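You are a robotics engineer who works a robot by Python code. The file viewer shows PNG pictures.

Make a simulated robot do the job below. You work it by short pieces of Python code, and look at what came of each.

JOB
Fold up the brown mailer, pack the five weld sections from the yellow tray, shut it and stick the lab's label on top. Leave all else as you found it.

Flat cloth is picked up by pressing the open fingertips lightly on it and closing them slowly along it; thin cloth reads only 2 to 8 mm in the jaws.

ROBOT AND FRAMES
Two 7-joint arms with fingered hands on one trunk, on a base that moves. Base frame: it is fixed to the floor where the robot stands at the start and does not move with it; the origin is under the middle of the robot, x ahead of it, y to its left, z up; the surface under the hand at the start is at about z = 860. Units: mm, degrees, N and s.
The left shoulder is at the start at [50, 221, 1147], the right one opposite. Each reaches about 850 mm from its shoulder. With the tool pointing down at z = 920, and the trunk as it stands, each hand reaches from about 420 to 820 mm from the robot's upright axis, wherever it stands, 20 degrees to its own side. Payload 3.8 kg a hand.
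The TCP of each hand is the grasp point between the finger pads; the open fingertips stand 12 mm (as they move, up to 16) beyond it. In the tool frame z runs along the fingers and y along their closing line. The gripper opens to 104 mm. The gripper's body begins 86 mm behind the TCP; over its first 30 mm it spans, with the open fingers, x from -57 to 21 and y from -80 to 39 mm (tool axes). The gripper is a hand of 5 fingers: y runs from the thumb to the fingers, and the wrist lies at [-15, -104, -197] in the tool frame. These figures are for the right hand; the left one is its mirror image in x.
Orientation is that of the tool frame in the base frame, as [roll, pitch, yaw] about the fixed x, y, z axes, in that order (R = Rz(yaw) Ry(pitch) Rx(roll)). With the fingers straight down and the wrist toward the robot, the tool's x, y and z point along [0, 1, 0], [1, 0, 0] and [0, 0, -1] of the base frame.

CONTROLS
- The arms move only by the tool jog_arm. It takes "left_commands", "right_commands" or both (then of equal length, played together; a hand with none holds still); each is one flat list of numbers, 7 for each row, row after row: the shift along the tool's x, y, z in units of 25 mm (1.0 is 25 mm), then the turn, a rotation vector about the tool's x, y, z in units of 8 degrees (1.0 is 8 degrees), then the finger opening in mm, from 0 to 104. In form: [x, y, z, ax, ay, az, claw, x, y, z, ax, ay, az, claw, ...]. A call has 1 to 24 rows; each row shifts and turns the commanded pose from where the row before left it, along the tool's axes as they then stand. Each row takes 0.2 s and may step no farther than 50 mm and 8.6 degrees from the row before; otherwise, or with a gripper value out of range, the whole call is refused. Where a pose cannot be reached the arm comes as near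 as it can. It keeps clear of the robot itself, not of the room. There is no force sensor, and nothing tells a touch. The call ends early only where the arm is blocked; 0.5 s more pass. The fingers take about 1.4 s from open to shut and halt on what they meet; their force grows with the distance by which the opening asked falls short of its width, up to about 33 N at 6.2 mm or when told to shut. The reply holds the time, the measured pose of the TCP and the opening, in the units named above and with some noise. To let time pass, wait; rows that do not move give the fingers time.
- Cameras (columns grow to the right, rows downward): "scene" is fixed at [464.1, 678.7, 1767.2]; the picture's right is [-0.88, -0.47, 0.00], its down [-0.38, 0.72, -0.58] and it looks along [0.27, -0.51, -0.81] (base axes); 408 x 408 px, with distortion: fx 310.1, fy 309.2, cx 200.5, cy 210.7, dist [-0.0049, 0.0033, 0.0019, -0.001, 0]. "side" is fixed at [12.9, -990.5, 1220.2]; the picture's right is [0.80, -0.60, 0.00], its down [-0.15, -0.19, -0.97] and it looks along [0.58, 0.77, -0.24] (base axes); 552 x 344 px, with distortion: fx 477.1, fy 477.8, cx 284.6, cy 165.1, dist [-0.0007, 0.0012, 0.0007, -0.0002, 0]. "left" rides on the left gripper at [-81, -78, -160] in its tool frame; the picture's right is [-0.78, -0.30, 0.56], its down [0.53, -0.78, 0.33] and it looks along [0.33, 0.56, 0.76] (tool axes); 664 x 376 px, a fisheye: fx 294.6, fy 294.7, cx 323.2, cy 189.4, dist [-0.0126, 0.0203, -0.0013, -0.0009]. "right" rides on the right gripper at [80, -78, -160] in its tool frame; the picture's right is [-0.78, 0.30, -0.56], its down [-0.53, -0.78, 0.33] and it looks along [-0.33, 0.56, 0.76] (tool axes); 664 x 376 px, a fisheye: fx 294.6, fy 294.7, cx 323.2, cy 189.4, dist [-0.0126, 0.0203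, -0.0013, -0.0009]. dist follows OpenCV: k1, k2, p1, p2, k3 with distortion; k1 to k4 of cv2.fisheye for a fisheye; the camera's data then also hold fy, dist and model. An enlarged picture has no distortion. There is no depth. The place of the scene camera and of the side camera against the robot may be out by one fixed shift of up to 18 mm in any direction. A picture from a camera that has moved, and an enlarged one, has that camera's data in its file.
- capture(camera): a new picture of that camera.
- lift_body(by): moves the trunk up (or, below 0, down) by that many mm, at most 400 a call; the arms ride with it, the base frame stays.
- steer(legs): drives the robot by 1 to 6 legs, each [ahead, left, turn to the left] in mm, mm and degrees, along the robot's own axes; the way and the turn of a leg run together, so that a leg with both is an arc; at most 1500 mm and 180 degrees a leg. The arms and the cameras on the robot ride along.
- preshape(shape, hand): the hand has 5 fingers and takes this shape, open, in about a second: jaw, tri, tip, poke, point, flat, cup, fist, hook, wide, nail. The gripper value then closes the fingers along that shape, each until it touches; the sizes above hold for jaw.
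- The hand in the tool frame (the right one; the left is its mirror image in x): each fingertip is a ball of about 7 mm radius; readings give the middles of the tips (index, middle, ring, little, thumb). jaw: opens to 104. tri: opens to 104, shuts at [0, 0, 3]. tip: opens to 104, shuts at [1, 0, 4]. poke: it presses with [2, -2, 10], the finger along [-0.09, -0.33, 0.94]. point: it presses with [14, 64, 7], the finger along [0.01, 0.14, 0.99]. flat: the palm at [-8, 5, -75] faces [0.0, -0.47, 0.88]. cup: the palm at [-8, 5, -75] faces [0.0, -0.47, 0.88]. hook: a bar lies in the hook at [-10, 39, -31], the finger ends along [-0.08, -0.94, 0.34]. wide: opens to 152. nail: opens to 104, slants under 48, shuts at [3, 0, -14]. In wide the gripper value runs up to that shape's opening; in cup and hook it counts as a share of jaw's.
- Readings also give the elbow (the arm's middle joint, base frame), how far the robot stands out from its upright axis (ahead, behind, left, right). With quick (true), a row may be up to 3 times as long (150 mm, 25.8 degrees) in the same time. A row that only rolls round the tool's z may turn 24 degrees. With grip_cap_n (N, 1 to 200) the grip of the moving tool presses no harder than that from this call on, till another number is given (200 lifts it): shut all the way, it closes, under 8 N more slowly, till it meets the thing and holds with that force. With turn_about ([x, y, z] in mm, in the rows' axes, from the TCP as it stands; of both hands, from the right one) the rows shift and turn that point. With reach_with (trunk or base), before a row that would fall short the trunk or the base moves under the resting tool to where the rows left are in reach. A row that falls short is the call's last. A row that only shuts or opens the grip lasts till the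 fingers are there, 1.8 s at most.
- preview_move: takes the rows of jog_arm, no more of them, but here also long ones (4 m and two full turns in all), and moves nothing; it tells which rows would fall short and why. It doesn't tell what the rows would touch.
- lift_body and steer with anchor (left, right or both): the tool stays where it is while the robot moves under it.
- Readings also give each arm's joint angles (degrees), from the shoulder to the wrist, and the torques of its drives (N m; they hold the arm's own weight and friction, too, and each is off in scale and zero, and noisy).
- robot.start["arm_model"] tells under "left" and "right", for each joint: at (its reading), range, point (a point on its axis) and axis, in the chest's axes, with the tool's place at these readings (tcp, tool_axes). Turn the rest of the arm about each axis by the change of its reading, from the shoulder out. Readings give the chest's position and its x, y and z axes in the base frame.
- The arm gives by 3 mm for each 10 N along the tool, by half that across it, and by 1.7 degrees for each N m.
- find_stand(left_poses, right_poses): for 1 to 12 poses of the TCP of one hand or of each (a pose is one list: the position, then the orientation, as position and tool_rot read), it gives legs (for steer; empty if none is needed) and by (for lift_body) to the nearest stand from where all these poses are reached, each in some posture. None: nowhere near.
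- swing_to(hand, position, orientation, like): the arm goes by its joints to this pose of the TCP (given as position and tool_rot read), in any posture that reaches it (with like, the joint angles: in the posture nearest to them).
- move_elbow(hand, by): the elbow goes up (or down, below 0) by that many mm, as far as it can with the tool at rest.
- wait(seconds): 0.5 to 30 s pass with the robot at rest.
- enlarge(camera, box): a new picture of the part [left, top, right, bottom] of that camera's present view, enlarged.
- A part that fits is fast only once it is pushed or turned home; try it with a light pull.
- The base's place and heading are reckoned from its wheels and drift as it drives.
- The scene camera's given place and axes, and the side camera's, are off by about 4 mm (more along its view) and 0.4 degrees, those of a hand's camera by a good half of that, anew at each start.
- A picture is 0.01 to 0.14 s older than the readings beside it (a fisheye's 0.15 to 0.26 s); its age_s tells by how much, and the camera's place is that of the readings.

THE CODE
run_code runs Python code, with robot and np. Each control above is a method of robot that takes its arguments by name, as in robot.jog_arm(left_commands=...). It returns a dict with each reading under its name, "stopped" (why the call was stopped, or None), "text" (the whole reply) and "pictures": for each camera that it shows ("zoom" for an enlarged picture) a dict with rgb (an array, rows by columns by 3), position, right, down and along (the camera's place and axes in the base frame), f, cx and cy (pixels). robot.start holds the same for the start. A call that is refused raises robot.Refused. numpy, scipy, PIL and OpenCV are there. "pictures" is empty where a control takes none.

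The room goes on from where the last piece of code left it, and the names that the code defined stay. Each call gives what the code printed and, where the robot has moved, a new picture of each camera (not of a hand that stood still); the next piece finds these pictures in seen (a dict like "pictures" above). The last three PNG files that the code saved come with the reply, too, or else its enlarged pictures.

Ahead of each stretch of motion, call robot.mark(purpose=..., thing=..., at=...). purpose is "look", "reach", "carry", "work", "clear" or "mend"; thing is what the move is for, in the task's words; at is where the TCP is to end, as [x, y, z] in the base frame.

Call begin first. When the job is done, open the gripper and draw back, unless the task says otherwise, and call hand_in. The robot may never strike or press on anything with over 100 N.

Request:
begin()

```text
The code runs in /workdir/runs/start0.
t: 0.0
left_position: [480.9, 7.4, 1061.0]
left_tool_rot: [180.0, 0.1, 90.0]
left_grip_width: 103.4
left_shape: jaw
left_fingertips: [[-6.0, 57.7, 2.9], [10.8, 58.9, 4.2], [28.4, 59.5, -0.2], [43.2, 56.5, -18.9], [0.1, -59.5, 2.1]]
left_joint angles: [79.0, 17.7, -52.2, 111.7, 41.1, -115.2, 63.7]
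left_joint torques: [14.21, -2.89, 4.16, 1.37, -0.85, 0.24, 0.1]
left_elbow: [324.3, 288.4, 1070.9]
right_position: [462.1, -333.1, 993.8]
right_tool_rot: [180.0, -0.1, 90.0]
right_grip_width: 103.6
right_shape: jaw
right_fingertips: [[6.3, 58.4, 3.4], [-10.5, 58.9, 4.0], [-28.3, 58.7, 0.4], [-43.7, 57.3, -18.8], [0.0, -59.2, 1.7]]
right_joint angles: [12.8, 113.7, -6.2, 125.9, 83.2, -45.8, 44.4]
right_joint torques: [7.31, 9.35, 7.24, -2.11, -0.48, 0.69, -0.01]
right_elbow: [69.1, -489.3, 1261.0]
trunk travel left (down, up): [-225.0, 231.0]
robot x, y, heading: [0.2, -1.7, -0.1]
stands out: [557.0, 316.0, 352.0, 568.0]
chest position: [11.2, -0.6, 1151.9]
chest axes: [[0.99, 0.0, -0.1411], [0.0, 1.0, 0.0001], [0.1411, -0.0001, 0.99]]
at 0 s; pictures: scene, right, left, side
```

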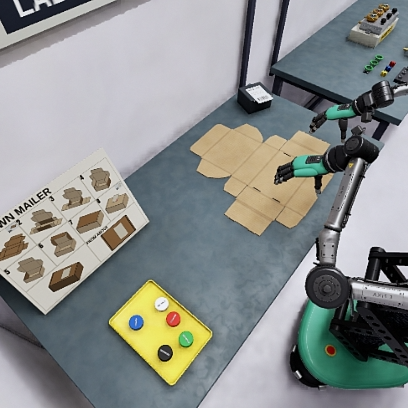

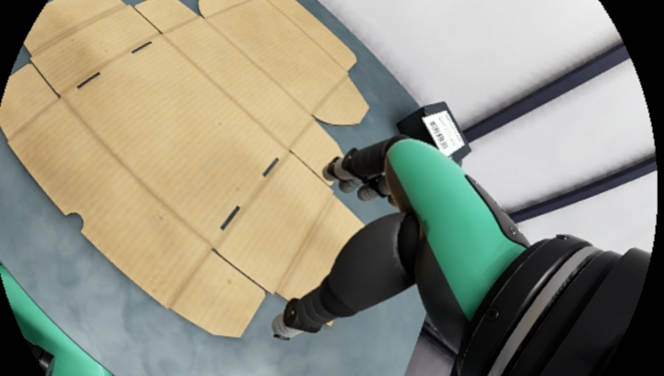

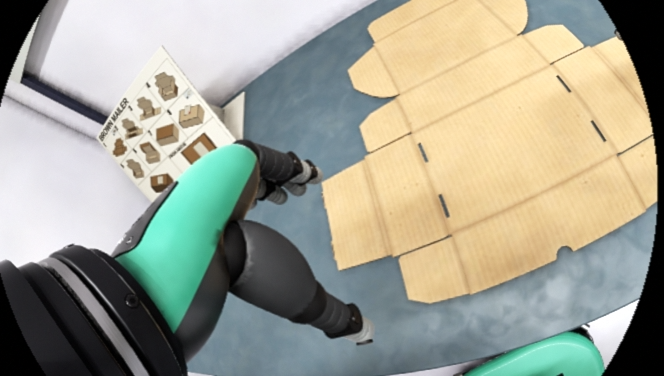

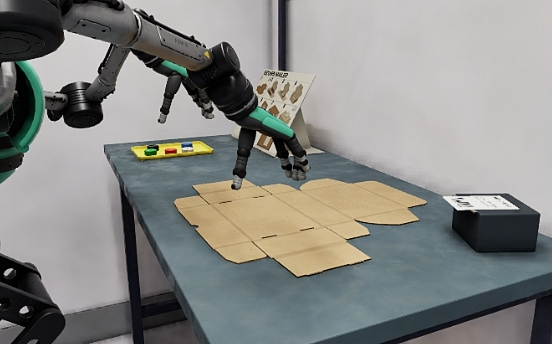

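```python
from PIL import Image
import json
print(robot.start.keys())
print(json.dumps(robot.start['arm_model']))
for k,v in robot.start['pictures'].items():
    print(k,{a:b for a,b in v.items() if a!='rgb'})
r=robot.enlarge(camera='scene',box=[0,140,160,320])
Image.fromarray(r['pictures']['zoom']['rgb']).save('a.png')
print(r['pictures']['zoom']['rgb'].shape)
print({a:b for a,b in r['pictures']['zoom'].items() if a!='rgb'})
r=robot.enlarge(camera='scene',box=[180,100,340,260])
Image.fromarray(r['pictures']['zoom']['rgb']).save('b.png')
r=robot.enlarge(camera='scene',box=[100,270,220,390])
Image.fromarray(r['pictures']['zoom']['rgb']).save('c.png')
```

```text
dict_keys(['stopped', 'text', 't', 'left_position', 'left_tool_rot', 'left_grip_width', 'left_shape', 'left_fingertips', 'left_joint angles', 'left_joint torques', 'left_elbow', 'right_position', 'right_tool_rot', 'right_grip_width', 'right_shape', 'right_fingertips', 'right_joint angles', 'right_joint torques', 'right_elbow', 'trunk travel left (down, up)', 'robot x, y, heading', 'stands out', 'chest position', 'chest axes', 'pictures', 'arm_model'])
{"left": {"at": [78.96, 17.7, -52.15, 111.73, 41.09, -115.17, 63.7], "range": [[-66.0, 170.0], [-23.0, 147.0], [-147.0, 147.0], [2.0, 144.0], [-164.0, 164.0], [-115.0, 115.0], [-172.0, 172.0]], "point": [[39.7, 152.2, 0.2], [39.7, 221.2, 0.2], [121.6, 247.8, -15.8], [323.2, 287.7, -36.6], [350.9, 202.7, 25.8], [346.8, 21.8, 156.2], [385.8, 21.8, 117.3]], "axis": [[0.0, -1.0, 0.0001], [0.1913, 0.0001, 0.9815], [-0.9351, -0.304, 0.1823], [0.032, -0.5846, -0.8107], [0.0182, 0.8113, -0.5843], [-0.6327, -0.4432, -0.635], [-0.7084, 0.0, 0.7058]], "slides": [false, false, false, false, false, false, false], "tcp": [478.0, 6.7, -24.4], "tool_axes": [[-0.0001, 1.0, -0.0001],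 [0.99, 0.0001, 0.141], [0.141, -0.0001, -0.99]]}, "right": {"at": [12.84, 113.67, -6.22, 125.9, 83.16, -45.84, 44.42], "range": [[-66.0, 170.0], [-23.0, 147.0], [-147.0, 147.0], [2.0, 144.0], [-164.0, 164.0], [-115.0, 115.0], [-172.0, 172.0]], "point": [[39.7, -152.0, 0.2], [39.7, -221.0, 0.2], [31.9, -301.2, 34.5], [42.9, -489.7, 118.3], [147.8, -459.8, 116.3], [338.5, -347.9, 87.6], [377.5, -347.9, 48.8]], "axis": [[0.0, -1.0, 0.0001], [-0.9749, 0.0, -0.2225], [-0.0893, -0.9158, 0.3915], [-0.097, 0.3992, 0.9117], [0.8554, 0.5018, -0.1287], [0.4937, -0.7144, 0.496], [0.7085, -0.0004, -0.7058]], "slides": [false, false, false, false, false, false, false], "tcp": [469.8, -332.9, -93.0], "tool_axes": [[0.0004, 1.0, -0.0002], [0.99, -0.0004, 0.1411], [0.1411, -0.0002, -0.99]]}}
scene {'position': array([ 464.1,  678.7, 1767.2]), 'right': array([-0.8843, -0.4669,  0.    ]), 'down': array([-0.3798,  0.7193, -0.5816]), 'along': array([ 0.2716, -0.5143, -0.8135]), 'f': 310.1, 'cx': 200.5, 'cy': 210.7, 'fy': 309.2, 'dist': array([-0.0049,  0.0033,  0.0019, -0.001 ,  0.    ]), 'model': 'radial', 'age_s': 0.033}
right {'position': array([ 386.1, -253.5, 1153.5]), 'right': array([ 0.2949, -0.7764,  0.557 ]), 'down': array([-0.7772, -0.5339, -0.3328]), 'along': array([ 0.5558, -0.3347, -0.7609]), 'f': 294.6, 'cx': 323.2, 'cy': 189.4, 'fy': 294.7, 'dist': array([-0.0126,  0.0203, -0.0013, -0.0009]), 'model': 'fisheye', 'age_s': 0.252}
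left {'position': array([ 404.2,  -73.3, 1220.7]), 'right': array([-0.2962, -0.7762, -0.5567]), 'down': array([-0.7775,  0.5345, -0.3316]), 'along': array([ 0.5548,  0.3345, -0.7618]), 'f': 294.6, 'cx': 323.2, 'cy': 189.4, 'fy': 294.7, 'dist': array([-0.0126,  0.0203, -0.0013, -0.0009]), 'model': 'fisheye', 'age_s': 0.201}
side {'position': array([  12.9, -990.5, 1220.2]), 'right': array([ 0.7987, -0.6017,  0.    ]), 'down': array([-0.1467, -0.1947, -0.9698]), 'along': array([ 0.5835,  0.7746, -0.2438]), 'f': 477.1, 'cx': 284.6, 'cy': 165.1, 'fy': 477.8, 'dist': array([-0.0007,  0.0012,  0.0007, -0.0002,  0.    ]), 'model': 'radial', 'age_s': 0.049}
(408, 408, 3)
{'position': array([ 464.1,  678.7, 1767.2]), 'right': array([-0.8843, -0.4669,  0.    ]), 'down': array([-0.3798,  0.7193, -0.5816]), 'along': array([ 0.2716, -0.5143, -0.8135]), 'f': 699.9, 'cx': 475.9, 'cy': 160.8, 'age_s': 0.033}
at 0 s; pictures: a.png, b.png, c.png
```

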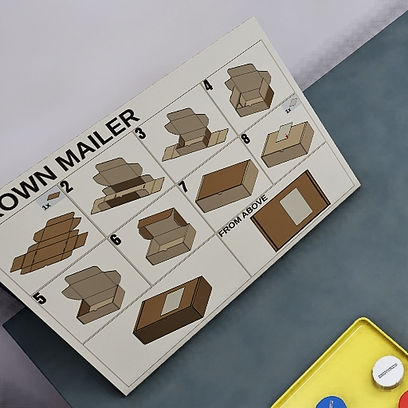

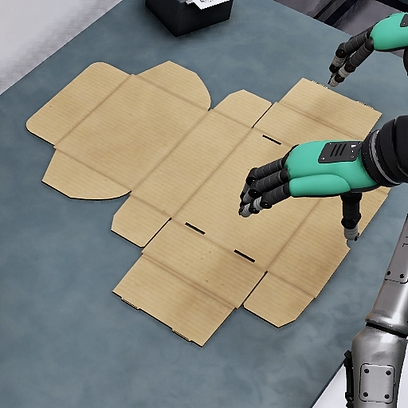

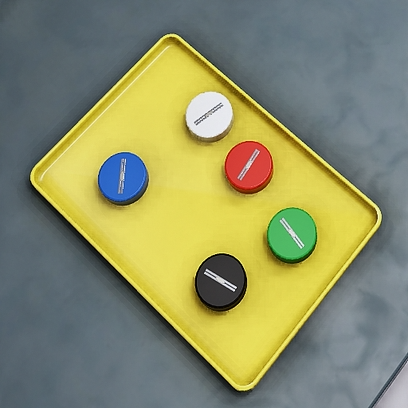

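```python
def zoom(cam,box,fn=None,scale=1):
    r=robot.enlarge(camera=cam,box=[int(b) for b in box]); p=r['pictures']['zoom']
    if fn:
        im=Image.fromarray(p['rgb'])
        if scale!=1: im=im.resize((int(im.width*scale),int(im.height*scale)),Image.LANCZOS)
        im.save(fn)
    return p
zoom('scene',[0,195,68,263],'a.png',2)
zoom('scene',[55,155,123,223],'b.png',2)
zoom('scene',[10,225,90,305],'c.png',2)
```

```text
at 0 s; pictures: a.png, b.png, c.png
```

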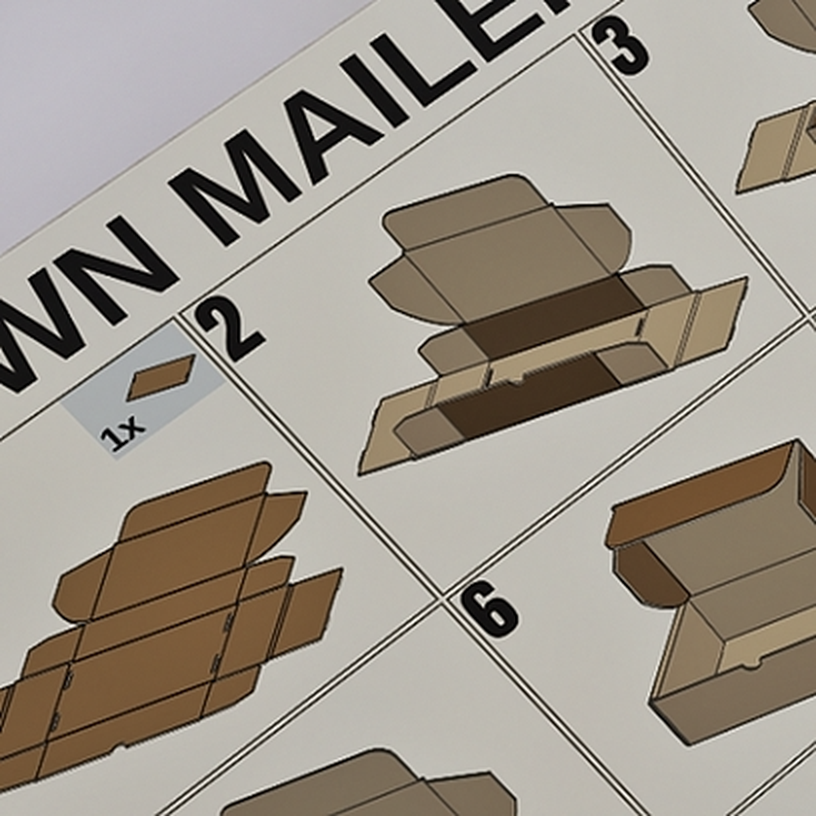

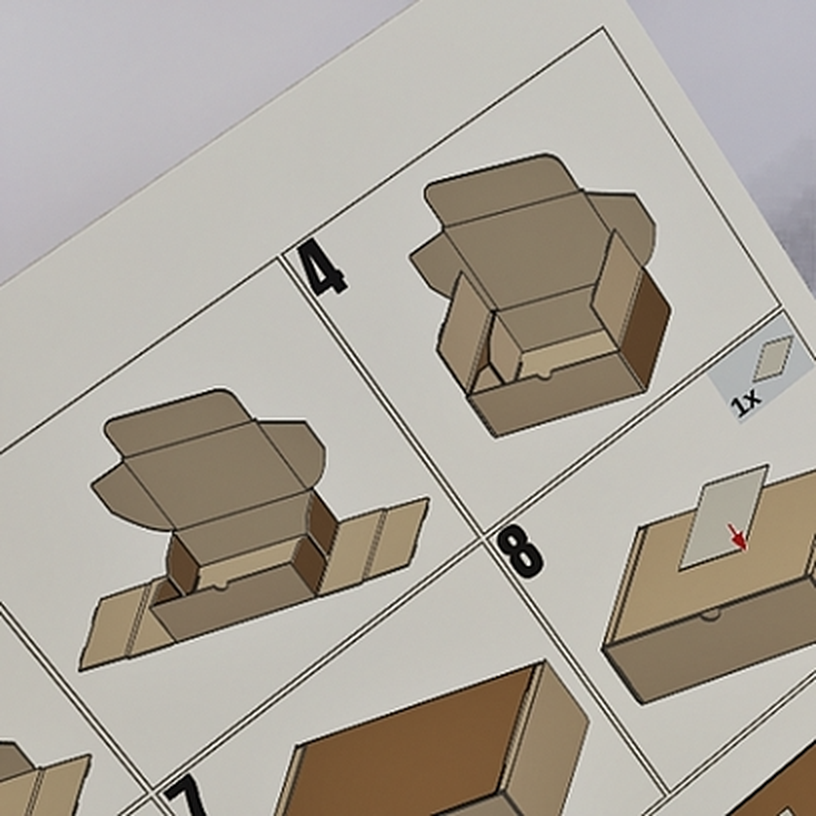

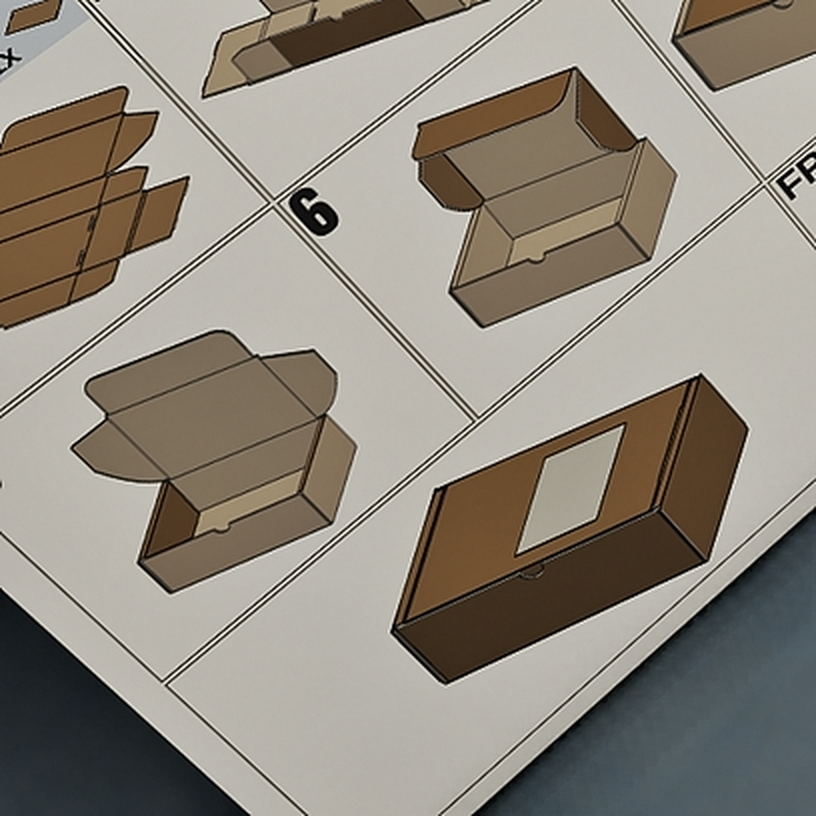

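```python
zoom('scene',[72,185,140,253],'a.png',2)
zoom('scene',[220,65,288,133],'b.png',2)
zoom('side',[430,175,552,265],'c.png',2)
```

```text
at 0 s; pictures: a.png, b.png, c.png
```

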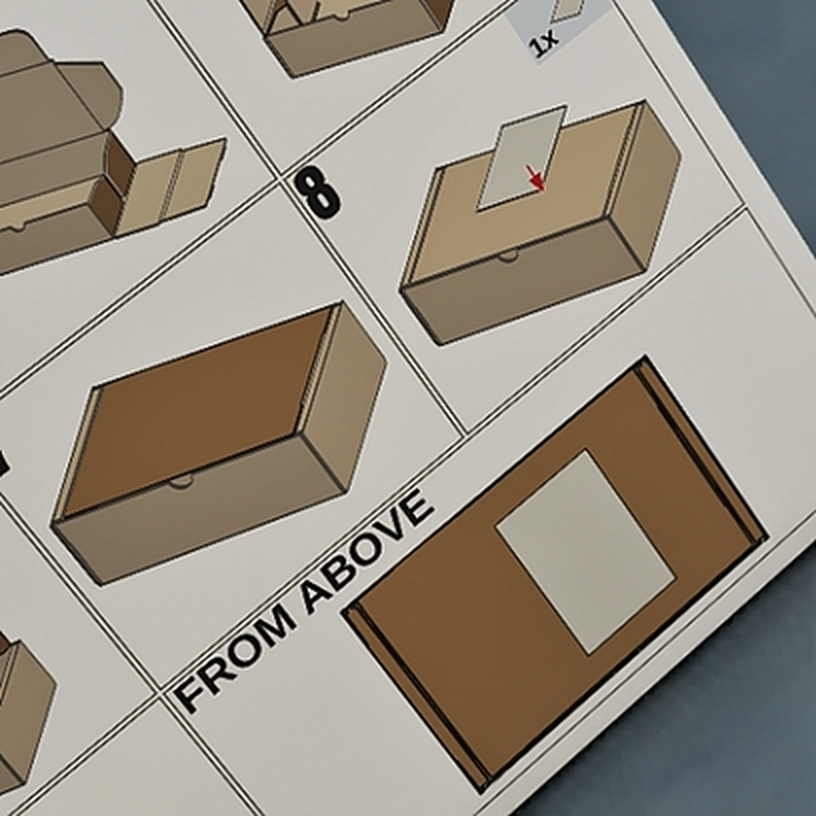

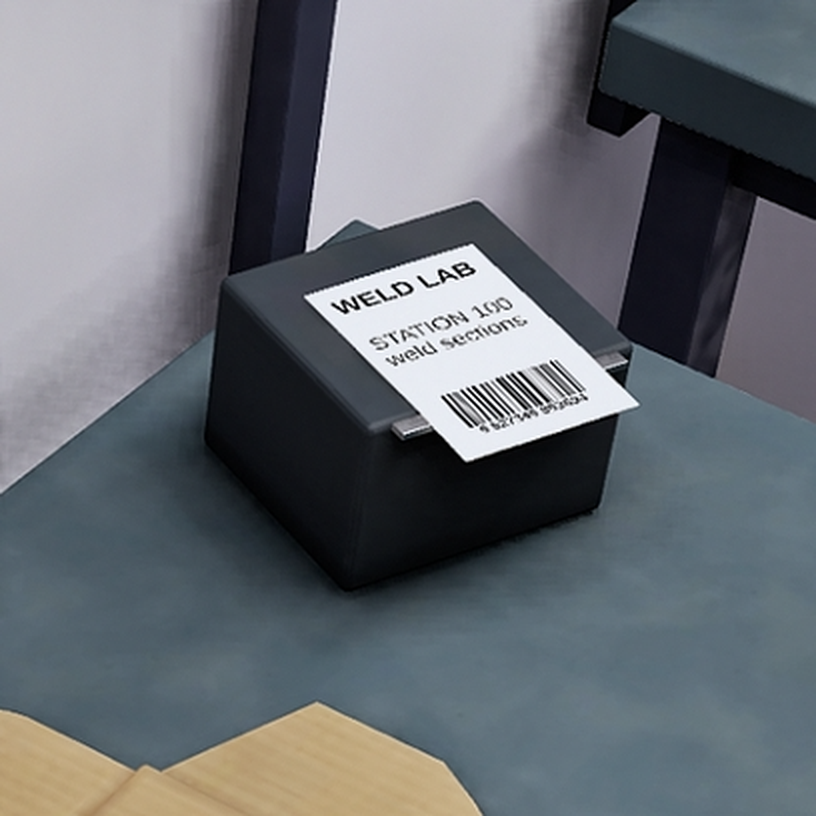

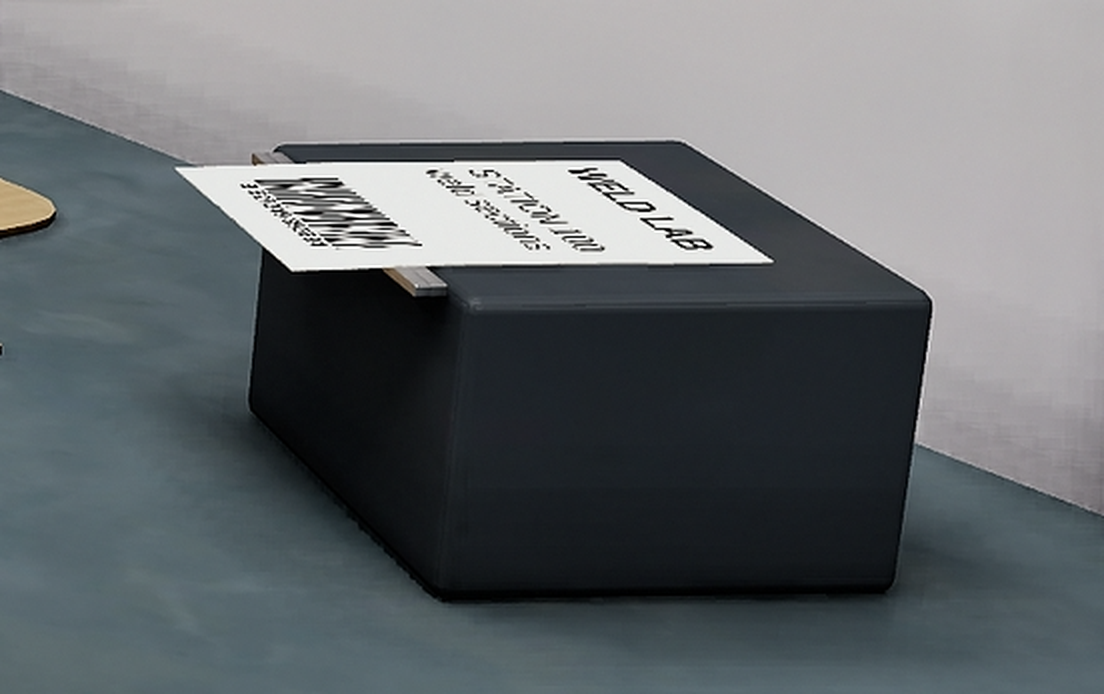

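```python
import cv2
from scipy.spatial.transform import Rotation as Rot
from PIL import ImageDraw
def proj(p,P):
    P=np.atleast_2d(np.asarray(P,float)); d=P-np.asarray(p['position'])
    x=d@p['right']; y=d@p['down']; z=d@p['along']
    fx=p['f']; fy=p.get('fy',fx); m=p.get('model')
    if m=='fisheye':
        r=np.hypot(x,y); th=np.arctan2(r,z); k=p['dist']
        td=th*(1+k[0]*th**2+k[1]*th**4+k[2]*th**6+k[3]*th**8)
        s=td/np.maximum(r,1e-9); a=x*s;b=y*s
        a=np.where(th>1.45,1e3,a)
    else:
        zz=np.where(z>1,z,1e-3);a=x/zz;b=y/zz
        if m=='radial':
            k=p['dist'];r2=a*a+b*b;c=1+k[0]*r2+k[1]*r2**2+k[4]*r2**3
            a,b=a*c+2*k[2]*a*b+k[3]*(r2+2*a*a), b*c+k[2]*(r2+2*b*b)+2*k[3]*a*b
    return np.stack([fx*a+p['cx'],fy*b+p['cy']],1)
def ray(p,uv):
    fx=p['f']; fy=p.get('fy',fx); m=p.get('model')
    a=(uv[0]-p['cx'])/fx;b=(uv[1]-p['cy'])/fy
    if m=='fisheye':
        td=np.hypot(a,b);th=td;k=p['dist']
        for i in range(20): th=td/(1+k[0]*th**2+k[1]*th**4+k[2]*th**6+k[3]*th**8)
        v=np.array([a/td*np.sin(th),b/td*np.sin(th),np.cos(th)])
    elif m=='radial':
        K=np.array([[fx,0,p['cx']],[0,fy,p['cy']],[0,0,1]])
        q=cv2.undistortPoints(np.array([[uv]],float),K,np.array(p['dist']))[0,0]; v=np.array([q[0],q[1],1])
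    else: v=np.array([a,b,1])
    d=v[0]*np.asarray(p['right'])+v[1]*np.asarray(p['down'])+v[2]*np.asarray(p['along'])
    return np.asarray(p['position'],float),d/np.linalg.norm(d)
def onz(p,uv,z):
    o,d=ray(p,uv); return o+d*(z-o[2])/d[2]
def tri(*obs):
    A=np.zeros((3,3));b=np.zeros(3);rs=[]
    for p,uv in obs:
        o,d=ray(p,uv);M=np.eye(3)-np.outer(d,d);A+=M;b+=M@o;rs.append((M,o))
    X=np.linalg.solve(A,b); return X,[round(float(np.linalg.norm(M@(X-o))),1) for M,o in rs]
def ortho(ps,z,xr,yr,s=2,fn=None,grid=50):
    # image up = +x, left = +y
    if isinstance(ps,dict): ps=[ps]
    H=int((xr[1]-xr[0])*s);W=int((yr[1]-yr[0])*s)
    xs=xr[1]-(np.arange(H)+.5)/s; ys=yr[1]-(np.arange(W)+.5)/s
    X,Y=np.meshgrid(xs,ys,indexing='ij');P=np.stack([X.ravel(),Y.ravel(),np.full(X.size,z)],1)
    out=np.zeros((H,W,3),np.uint8)
    for p in ps:
        uv=proj(p,P).astype(np.float32).reshape(H,W,2)
        im=cv2.remap(p['rgb'],uv[...,0],uv[...,1],cv2.INTER_CUBIC)
        h,w=p['rgb'].shape[:2]
        ok=(uv[...,0]>1)&(uv[...,0]<w-2)&(uv[...,1]>1)&(uv[...,1]<h-2)
        out[ok]=im[ok]
    im=Image.fromarray(out)
    if grid:
        d=ImageDraw.Draw(im,'RGBA')
        for x in range(int(np.ceil(xr[0]/grid))*grid,int(xr[1]),grid):
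            v=(xr[1]-x)*s; d.line([0,v,W,v],fill=(255,0,0,70)); d.text((2,v),str(x),fill=(255,255,0,255))
        for y in range(int(np.ceil(yr[0]/grid))*grid,int(yr[1]),grid):
            u=(yr[1]-y)*s; d.line([u,0,u,H],fill=(255,0,0,70)); d.text((u+2,2),str(y),fill=(255,255,0,255))
    if fn: im.save(fn)
    return im
def tiles(cam,box,n,m):
    l,t,r,b=box;out=[]
    for i in range(n):
        for j in range(m):
            w=(r-l)/n;h=(b-t)/m
            out.append(zoom(cam,[l+i*w-4,t+j*h-4,l+(i+1)*w+4,t+(j+1)*h+4]))
    return out
S0=robot.start['pictures']
sc=tiles('scene',[180,110,340,245],3,3)
ortho(sc,862,[330,880],[-400,150],2,'a.png')
lz=tiles('left',[310,5,660,320],3,3)
ortho([S0['left']]+lz,862,[330,880],[-400,150],2,'b.png')
rz=tiles('right',[5,5,400,350],3,3)
ortho([S0['right']]+rz,862,[330,880],[-400,150],2,'c.png')
```

```text
at 0 s; pictures: a.png, b.png, c.png
```

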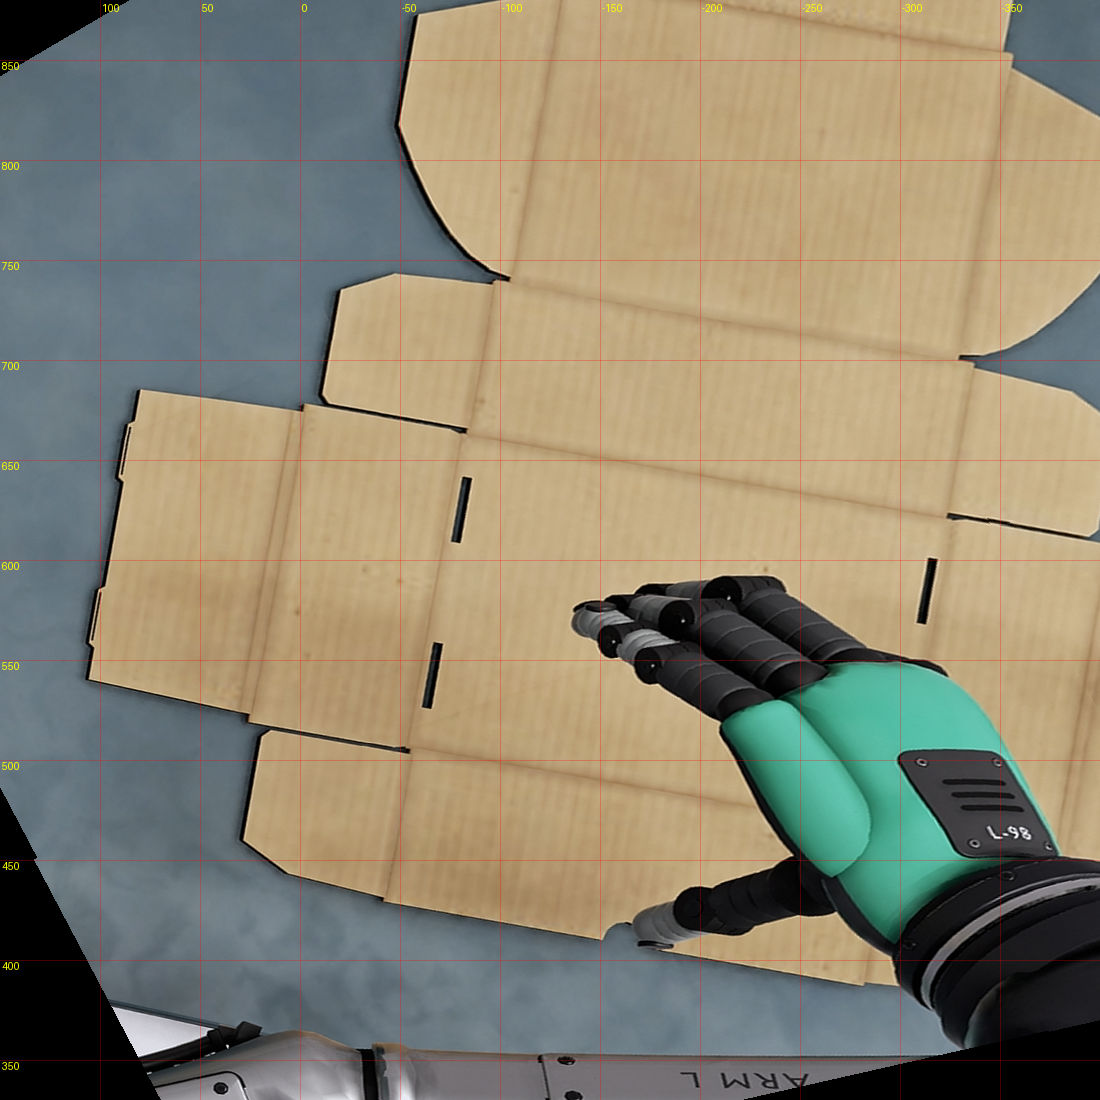

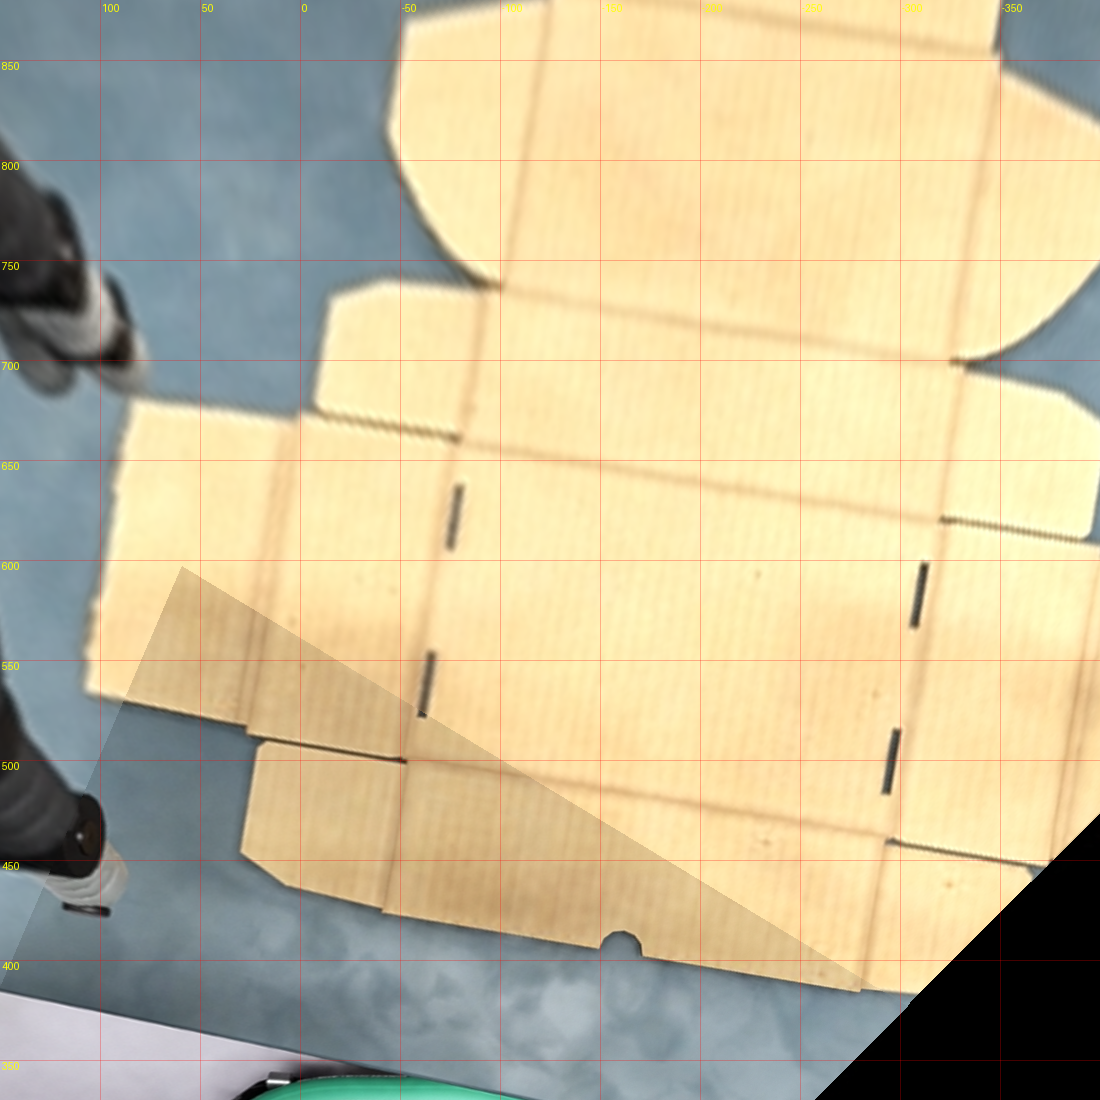

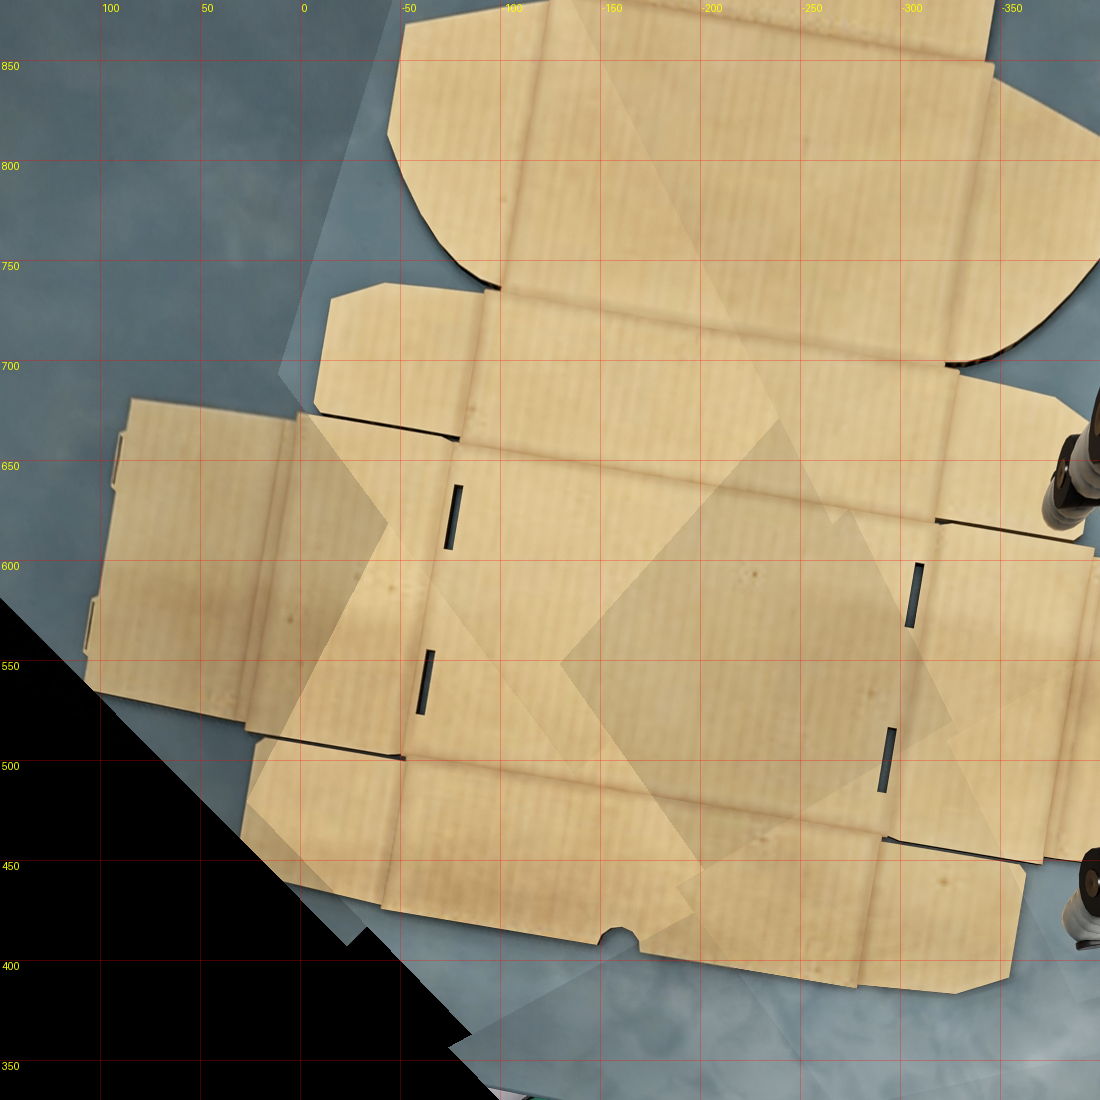

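```python
sc_all=tiles('scene',[4,60,360,404],4,4)
ortho([S0['scene']]+sc_all,862,[200,1200],[-800,900],0.8,'a.png',grid=100)
zoom('side',[165,165,305,285],'b.png',2)
zoom('side',[290,165,440,285],'c.png',2)
```

```text
at 0 s; pictures: a.png, b.png, c.png
```

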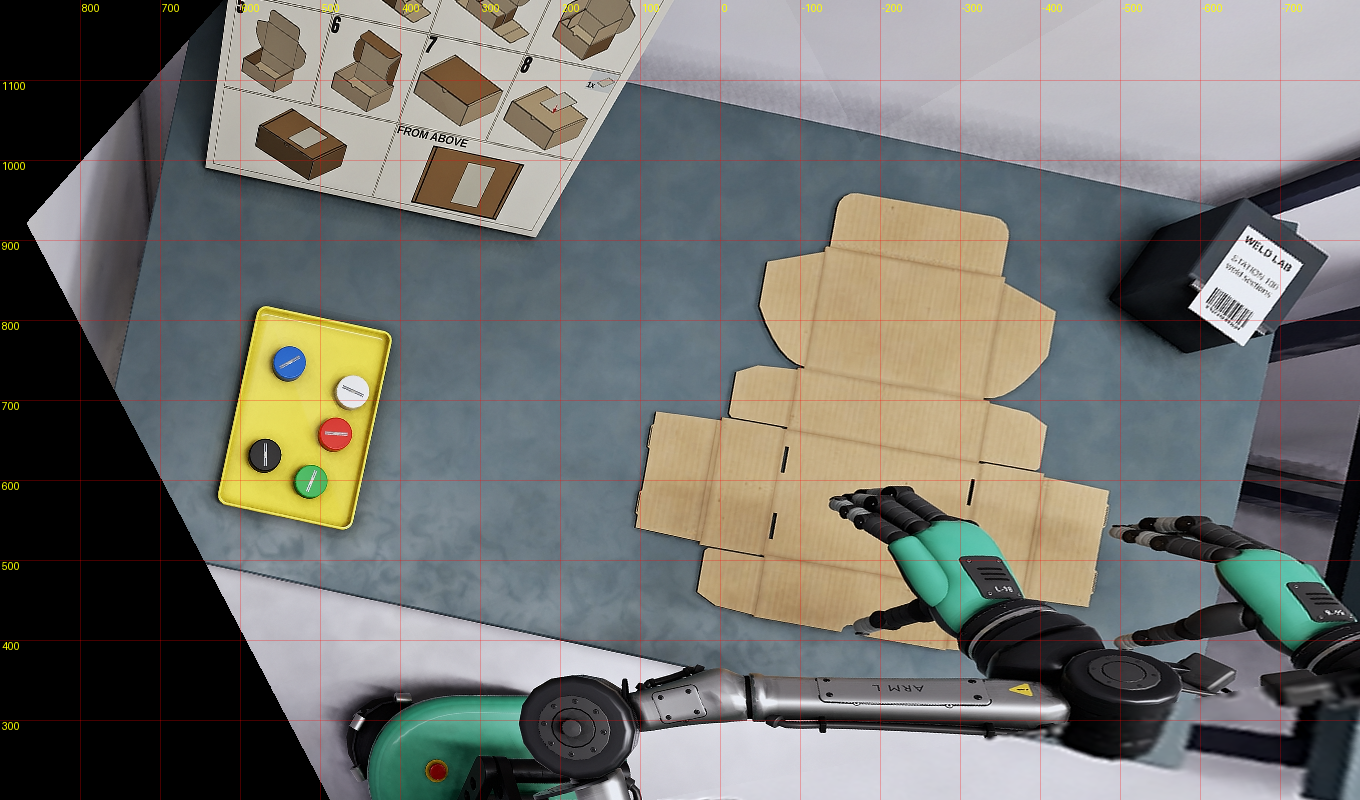

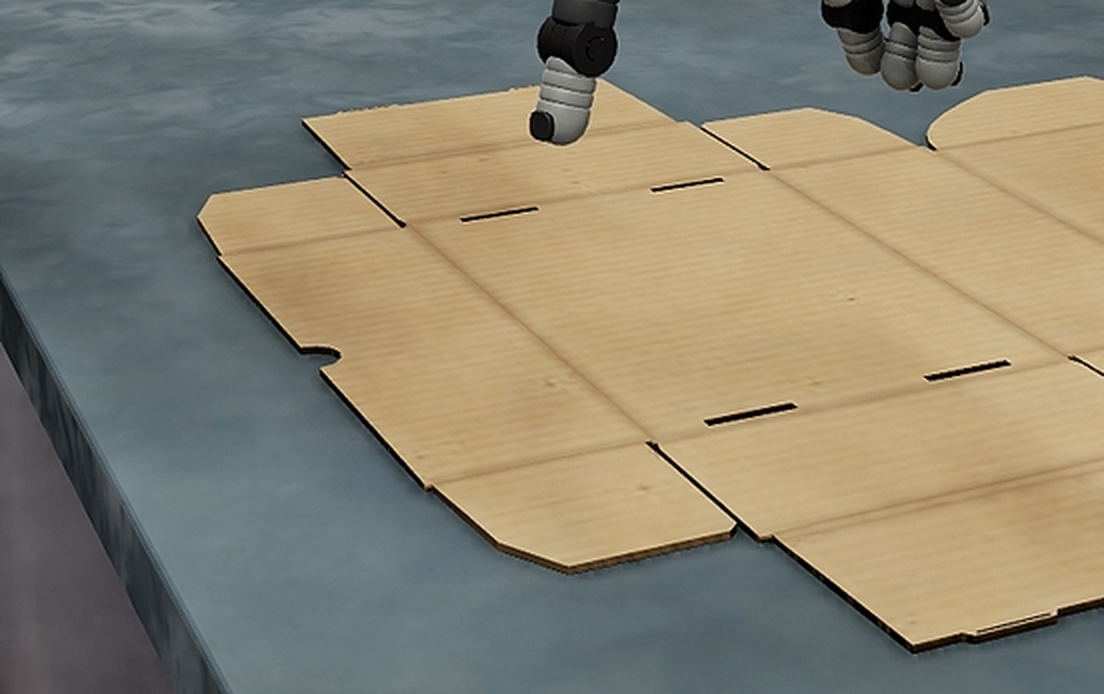

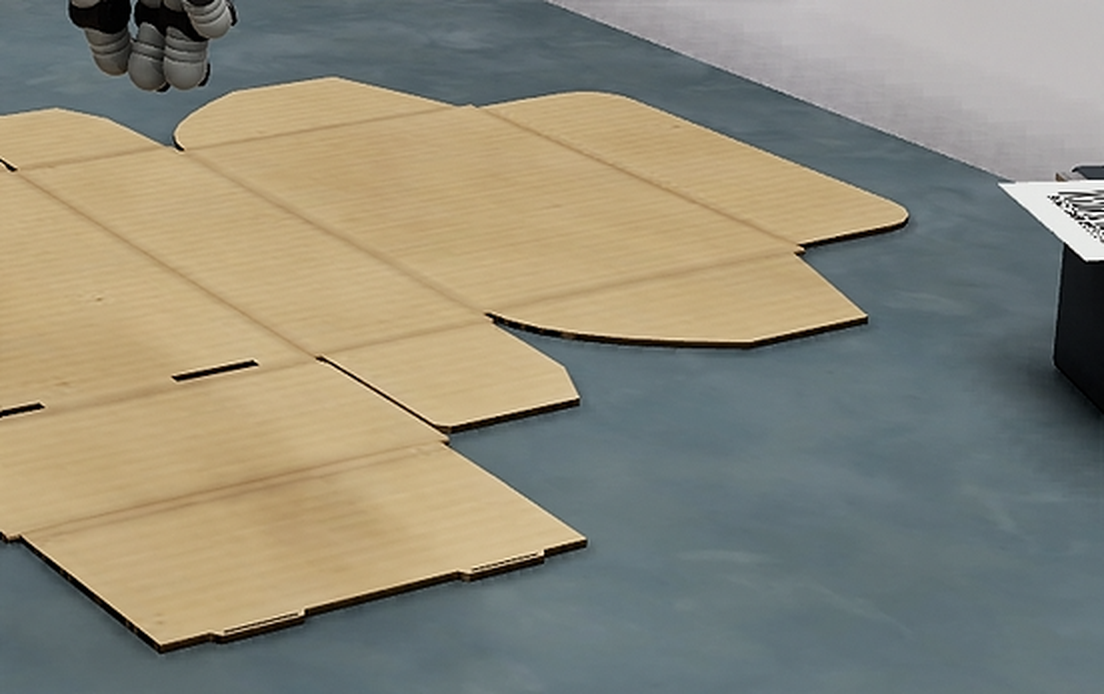

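```python
BX=dict(o=np.array([560.4,-186.0,860.]),yaw=-9.4)
def Rb(): return Rot.from_euler('z',BX['yaw'],degrees=True).as_matrix()
def B2W(p): return np.asarray(p,float)@Rb().T+BX['o']
def W2B(p): return (np.asarray(p,float)-BX['o'])@Rb()
def orthoB(ps,w,ur,vr,s=2,fn=None,grid=20,shift=(0,0,0)):
    if isinstance(ps,dict): ps=[ps]
    H=int((ur[1]-ur[0])*s);W=int((vr[1]-vr[0])*s)
    xs=ur[1]-(np.arange(H)+.5)/s; ys=vr[1]-(np.arange(W)+.5)/s
    X,Y=np.meshgrid(xs,ys,indexing='ij');P=B2W(np.stack([X.ravel(),Y.ravel(),np.full(X.size,w)],1))+shift
    out=np.zeros((H,W,3),np.uint8)
    for p in ps:
        uv=proj(p,P).astype(np.float32).reshape(H,W,2)
        im=cv2.remap(p['rgb'],uv[...,0],uv[...,1],cv2.INTER_CUBIC)
        h,w_=p['rgb'].shape[:2]
        ok=(uv[...,0]>1)&(uv[...,0]<w_-2)&(uv[...,1]>1)&(uv[...,1]<h-2)
        out[ok]=im[ok]
    im=Image.fromarray(out)
    if grid:
        d=ImageDraw.Draw(im,'RGBA')
        for x in range(int(np.ceil(ur[0]/grid))*grid,int(ur[1]),grid):
            v=(ur[1]-x)*s; d.line([0,v,W,v],fill=(255,0,0,45)); d.text((2,v),str(x),fill=(255,255,0,255))
        for y in range(int(np.ceil(vr[0]/grid))*grid,int(vr[1]),grid):
            u=(vr[1]-y)*s; d.line([u,0,u,H],fill=(255,0,0,45)); d.text((u+2,2),str(y),fill=(255,255,0,255))
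    if fn: im.save(fn)
    return im
orthoB([S0['right']]+rz,2,[-180,400],[-310,310],2,'a.png')
zoom('side',[195,40,325,200],'b.png',2)
zoom('side',[222,166,252,196],'c.png',2)
```

```text
at 0 s; pictures: a.png, b.png, c.png
```

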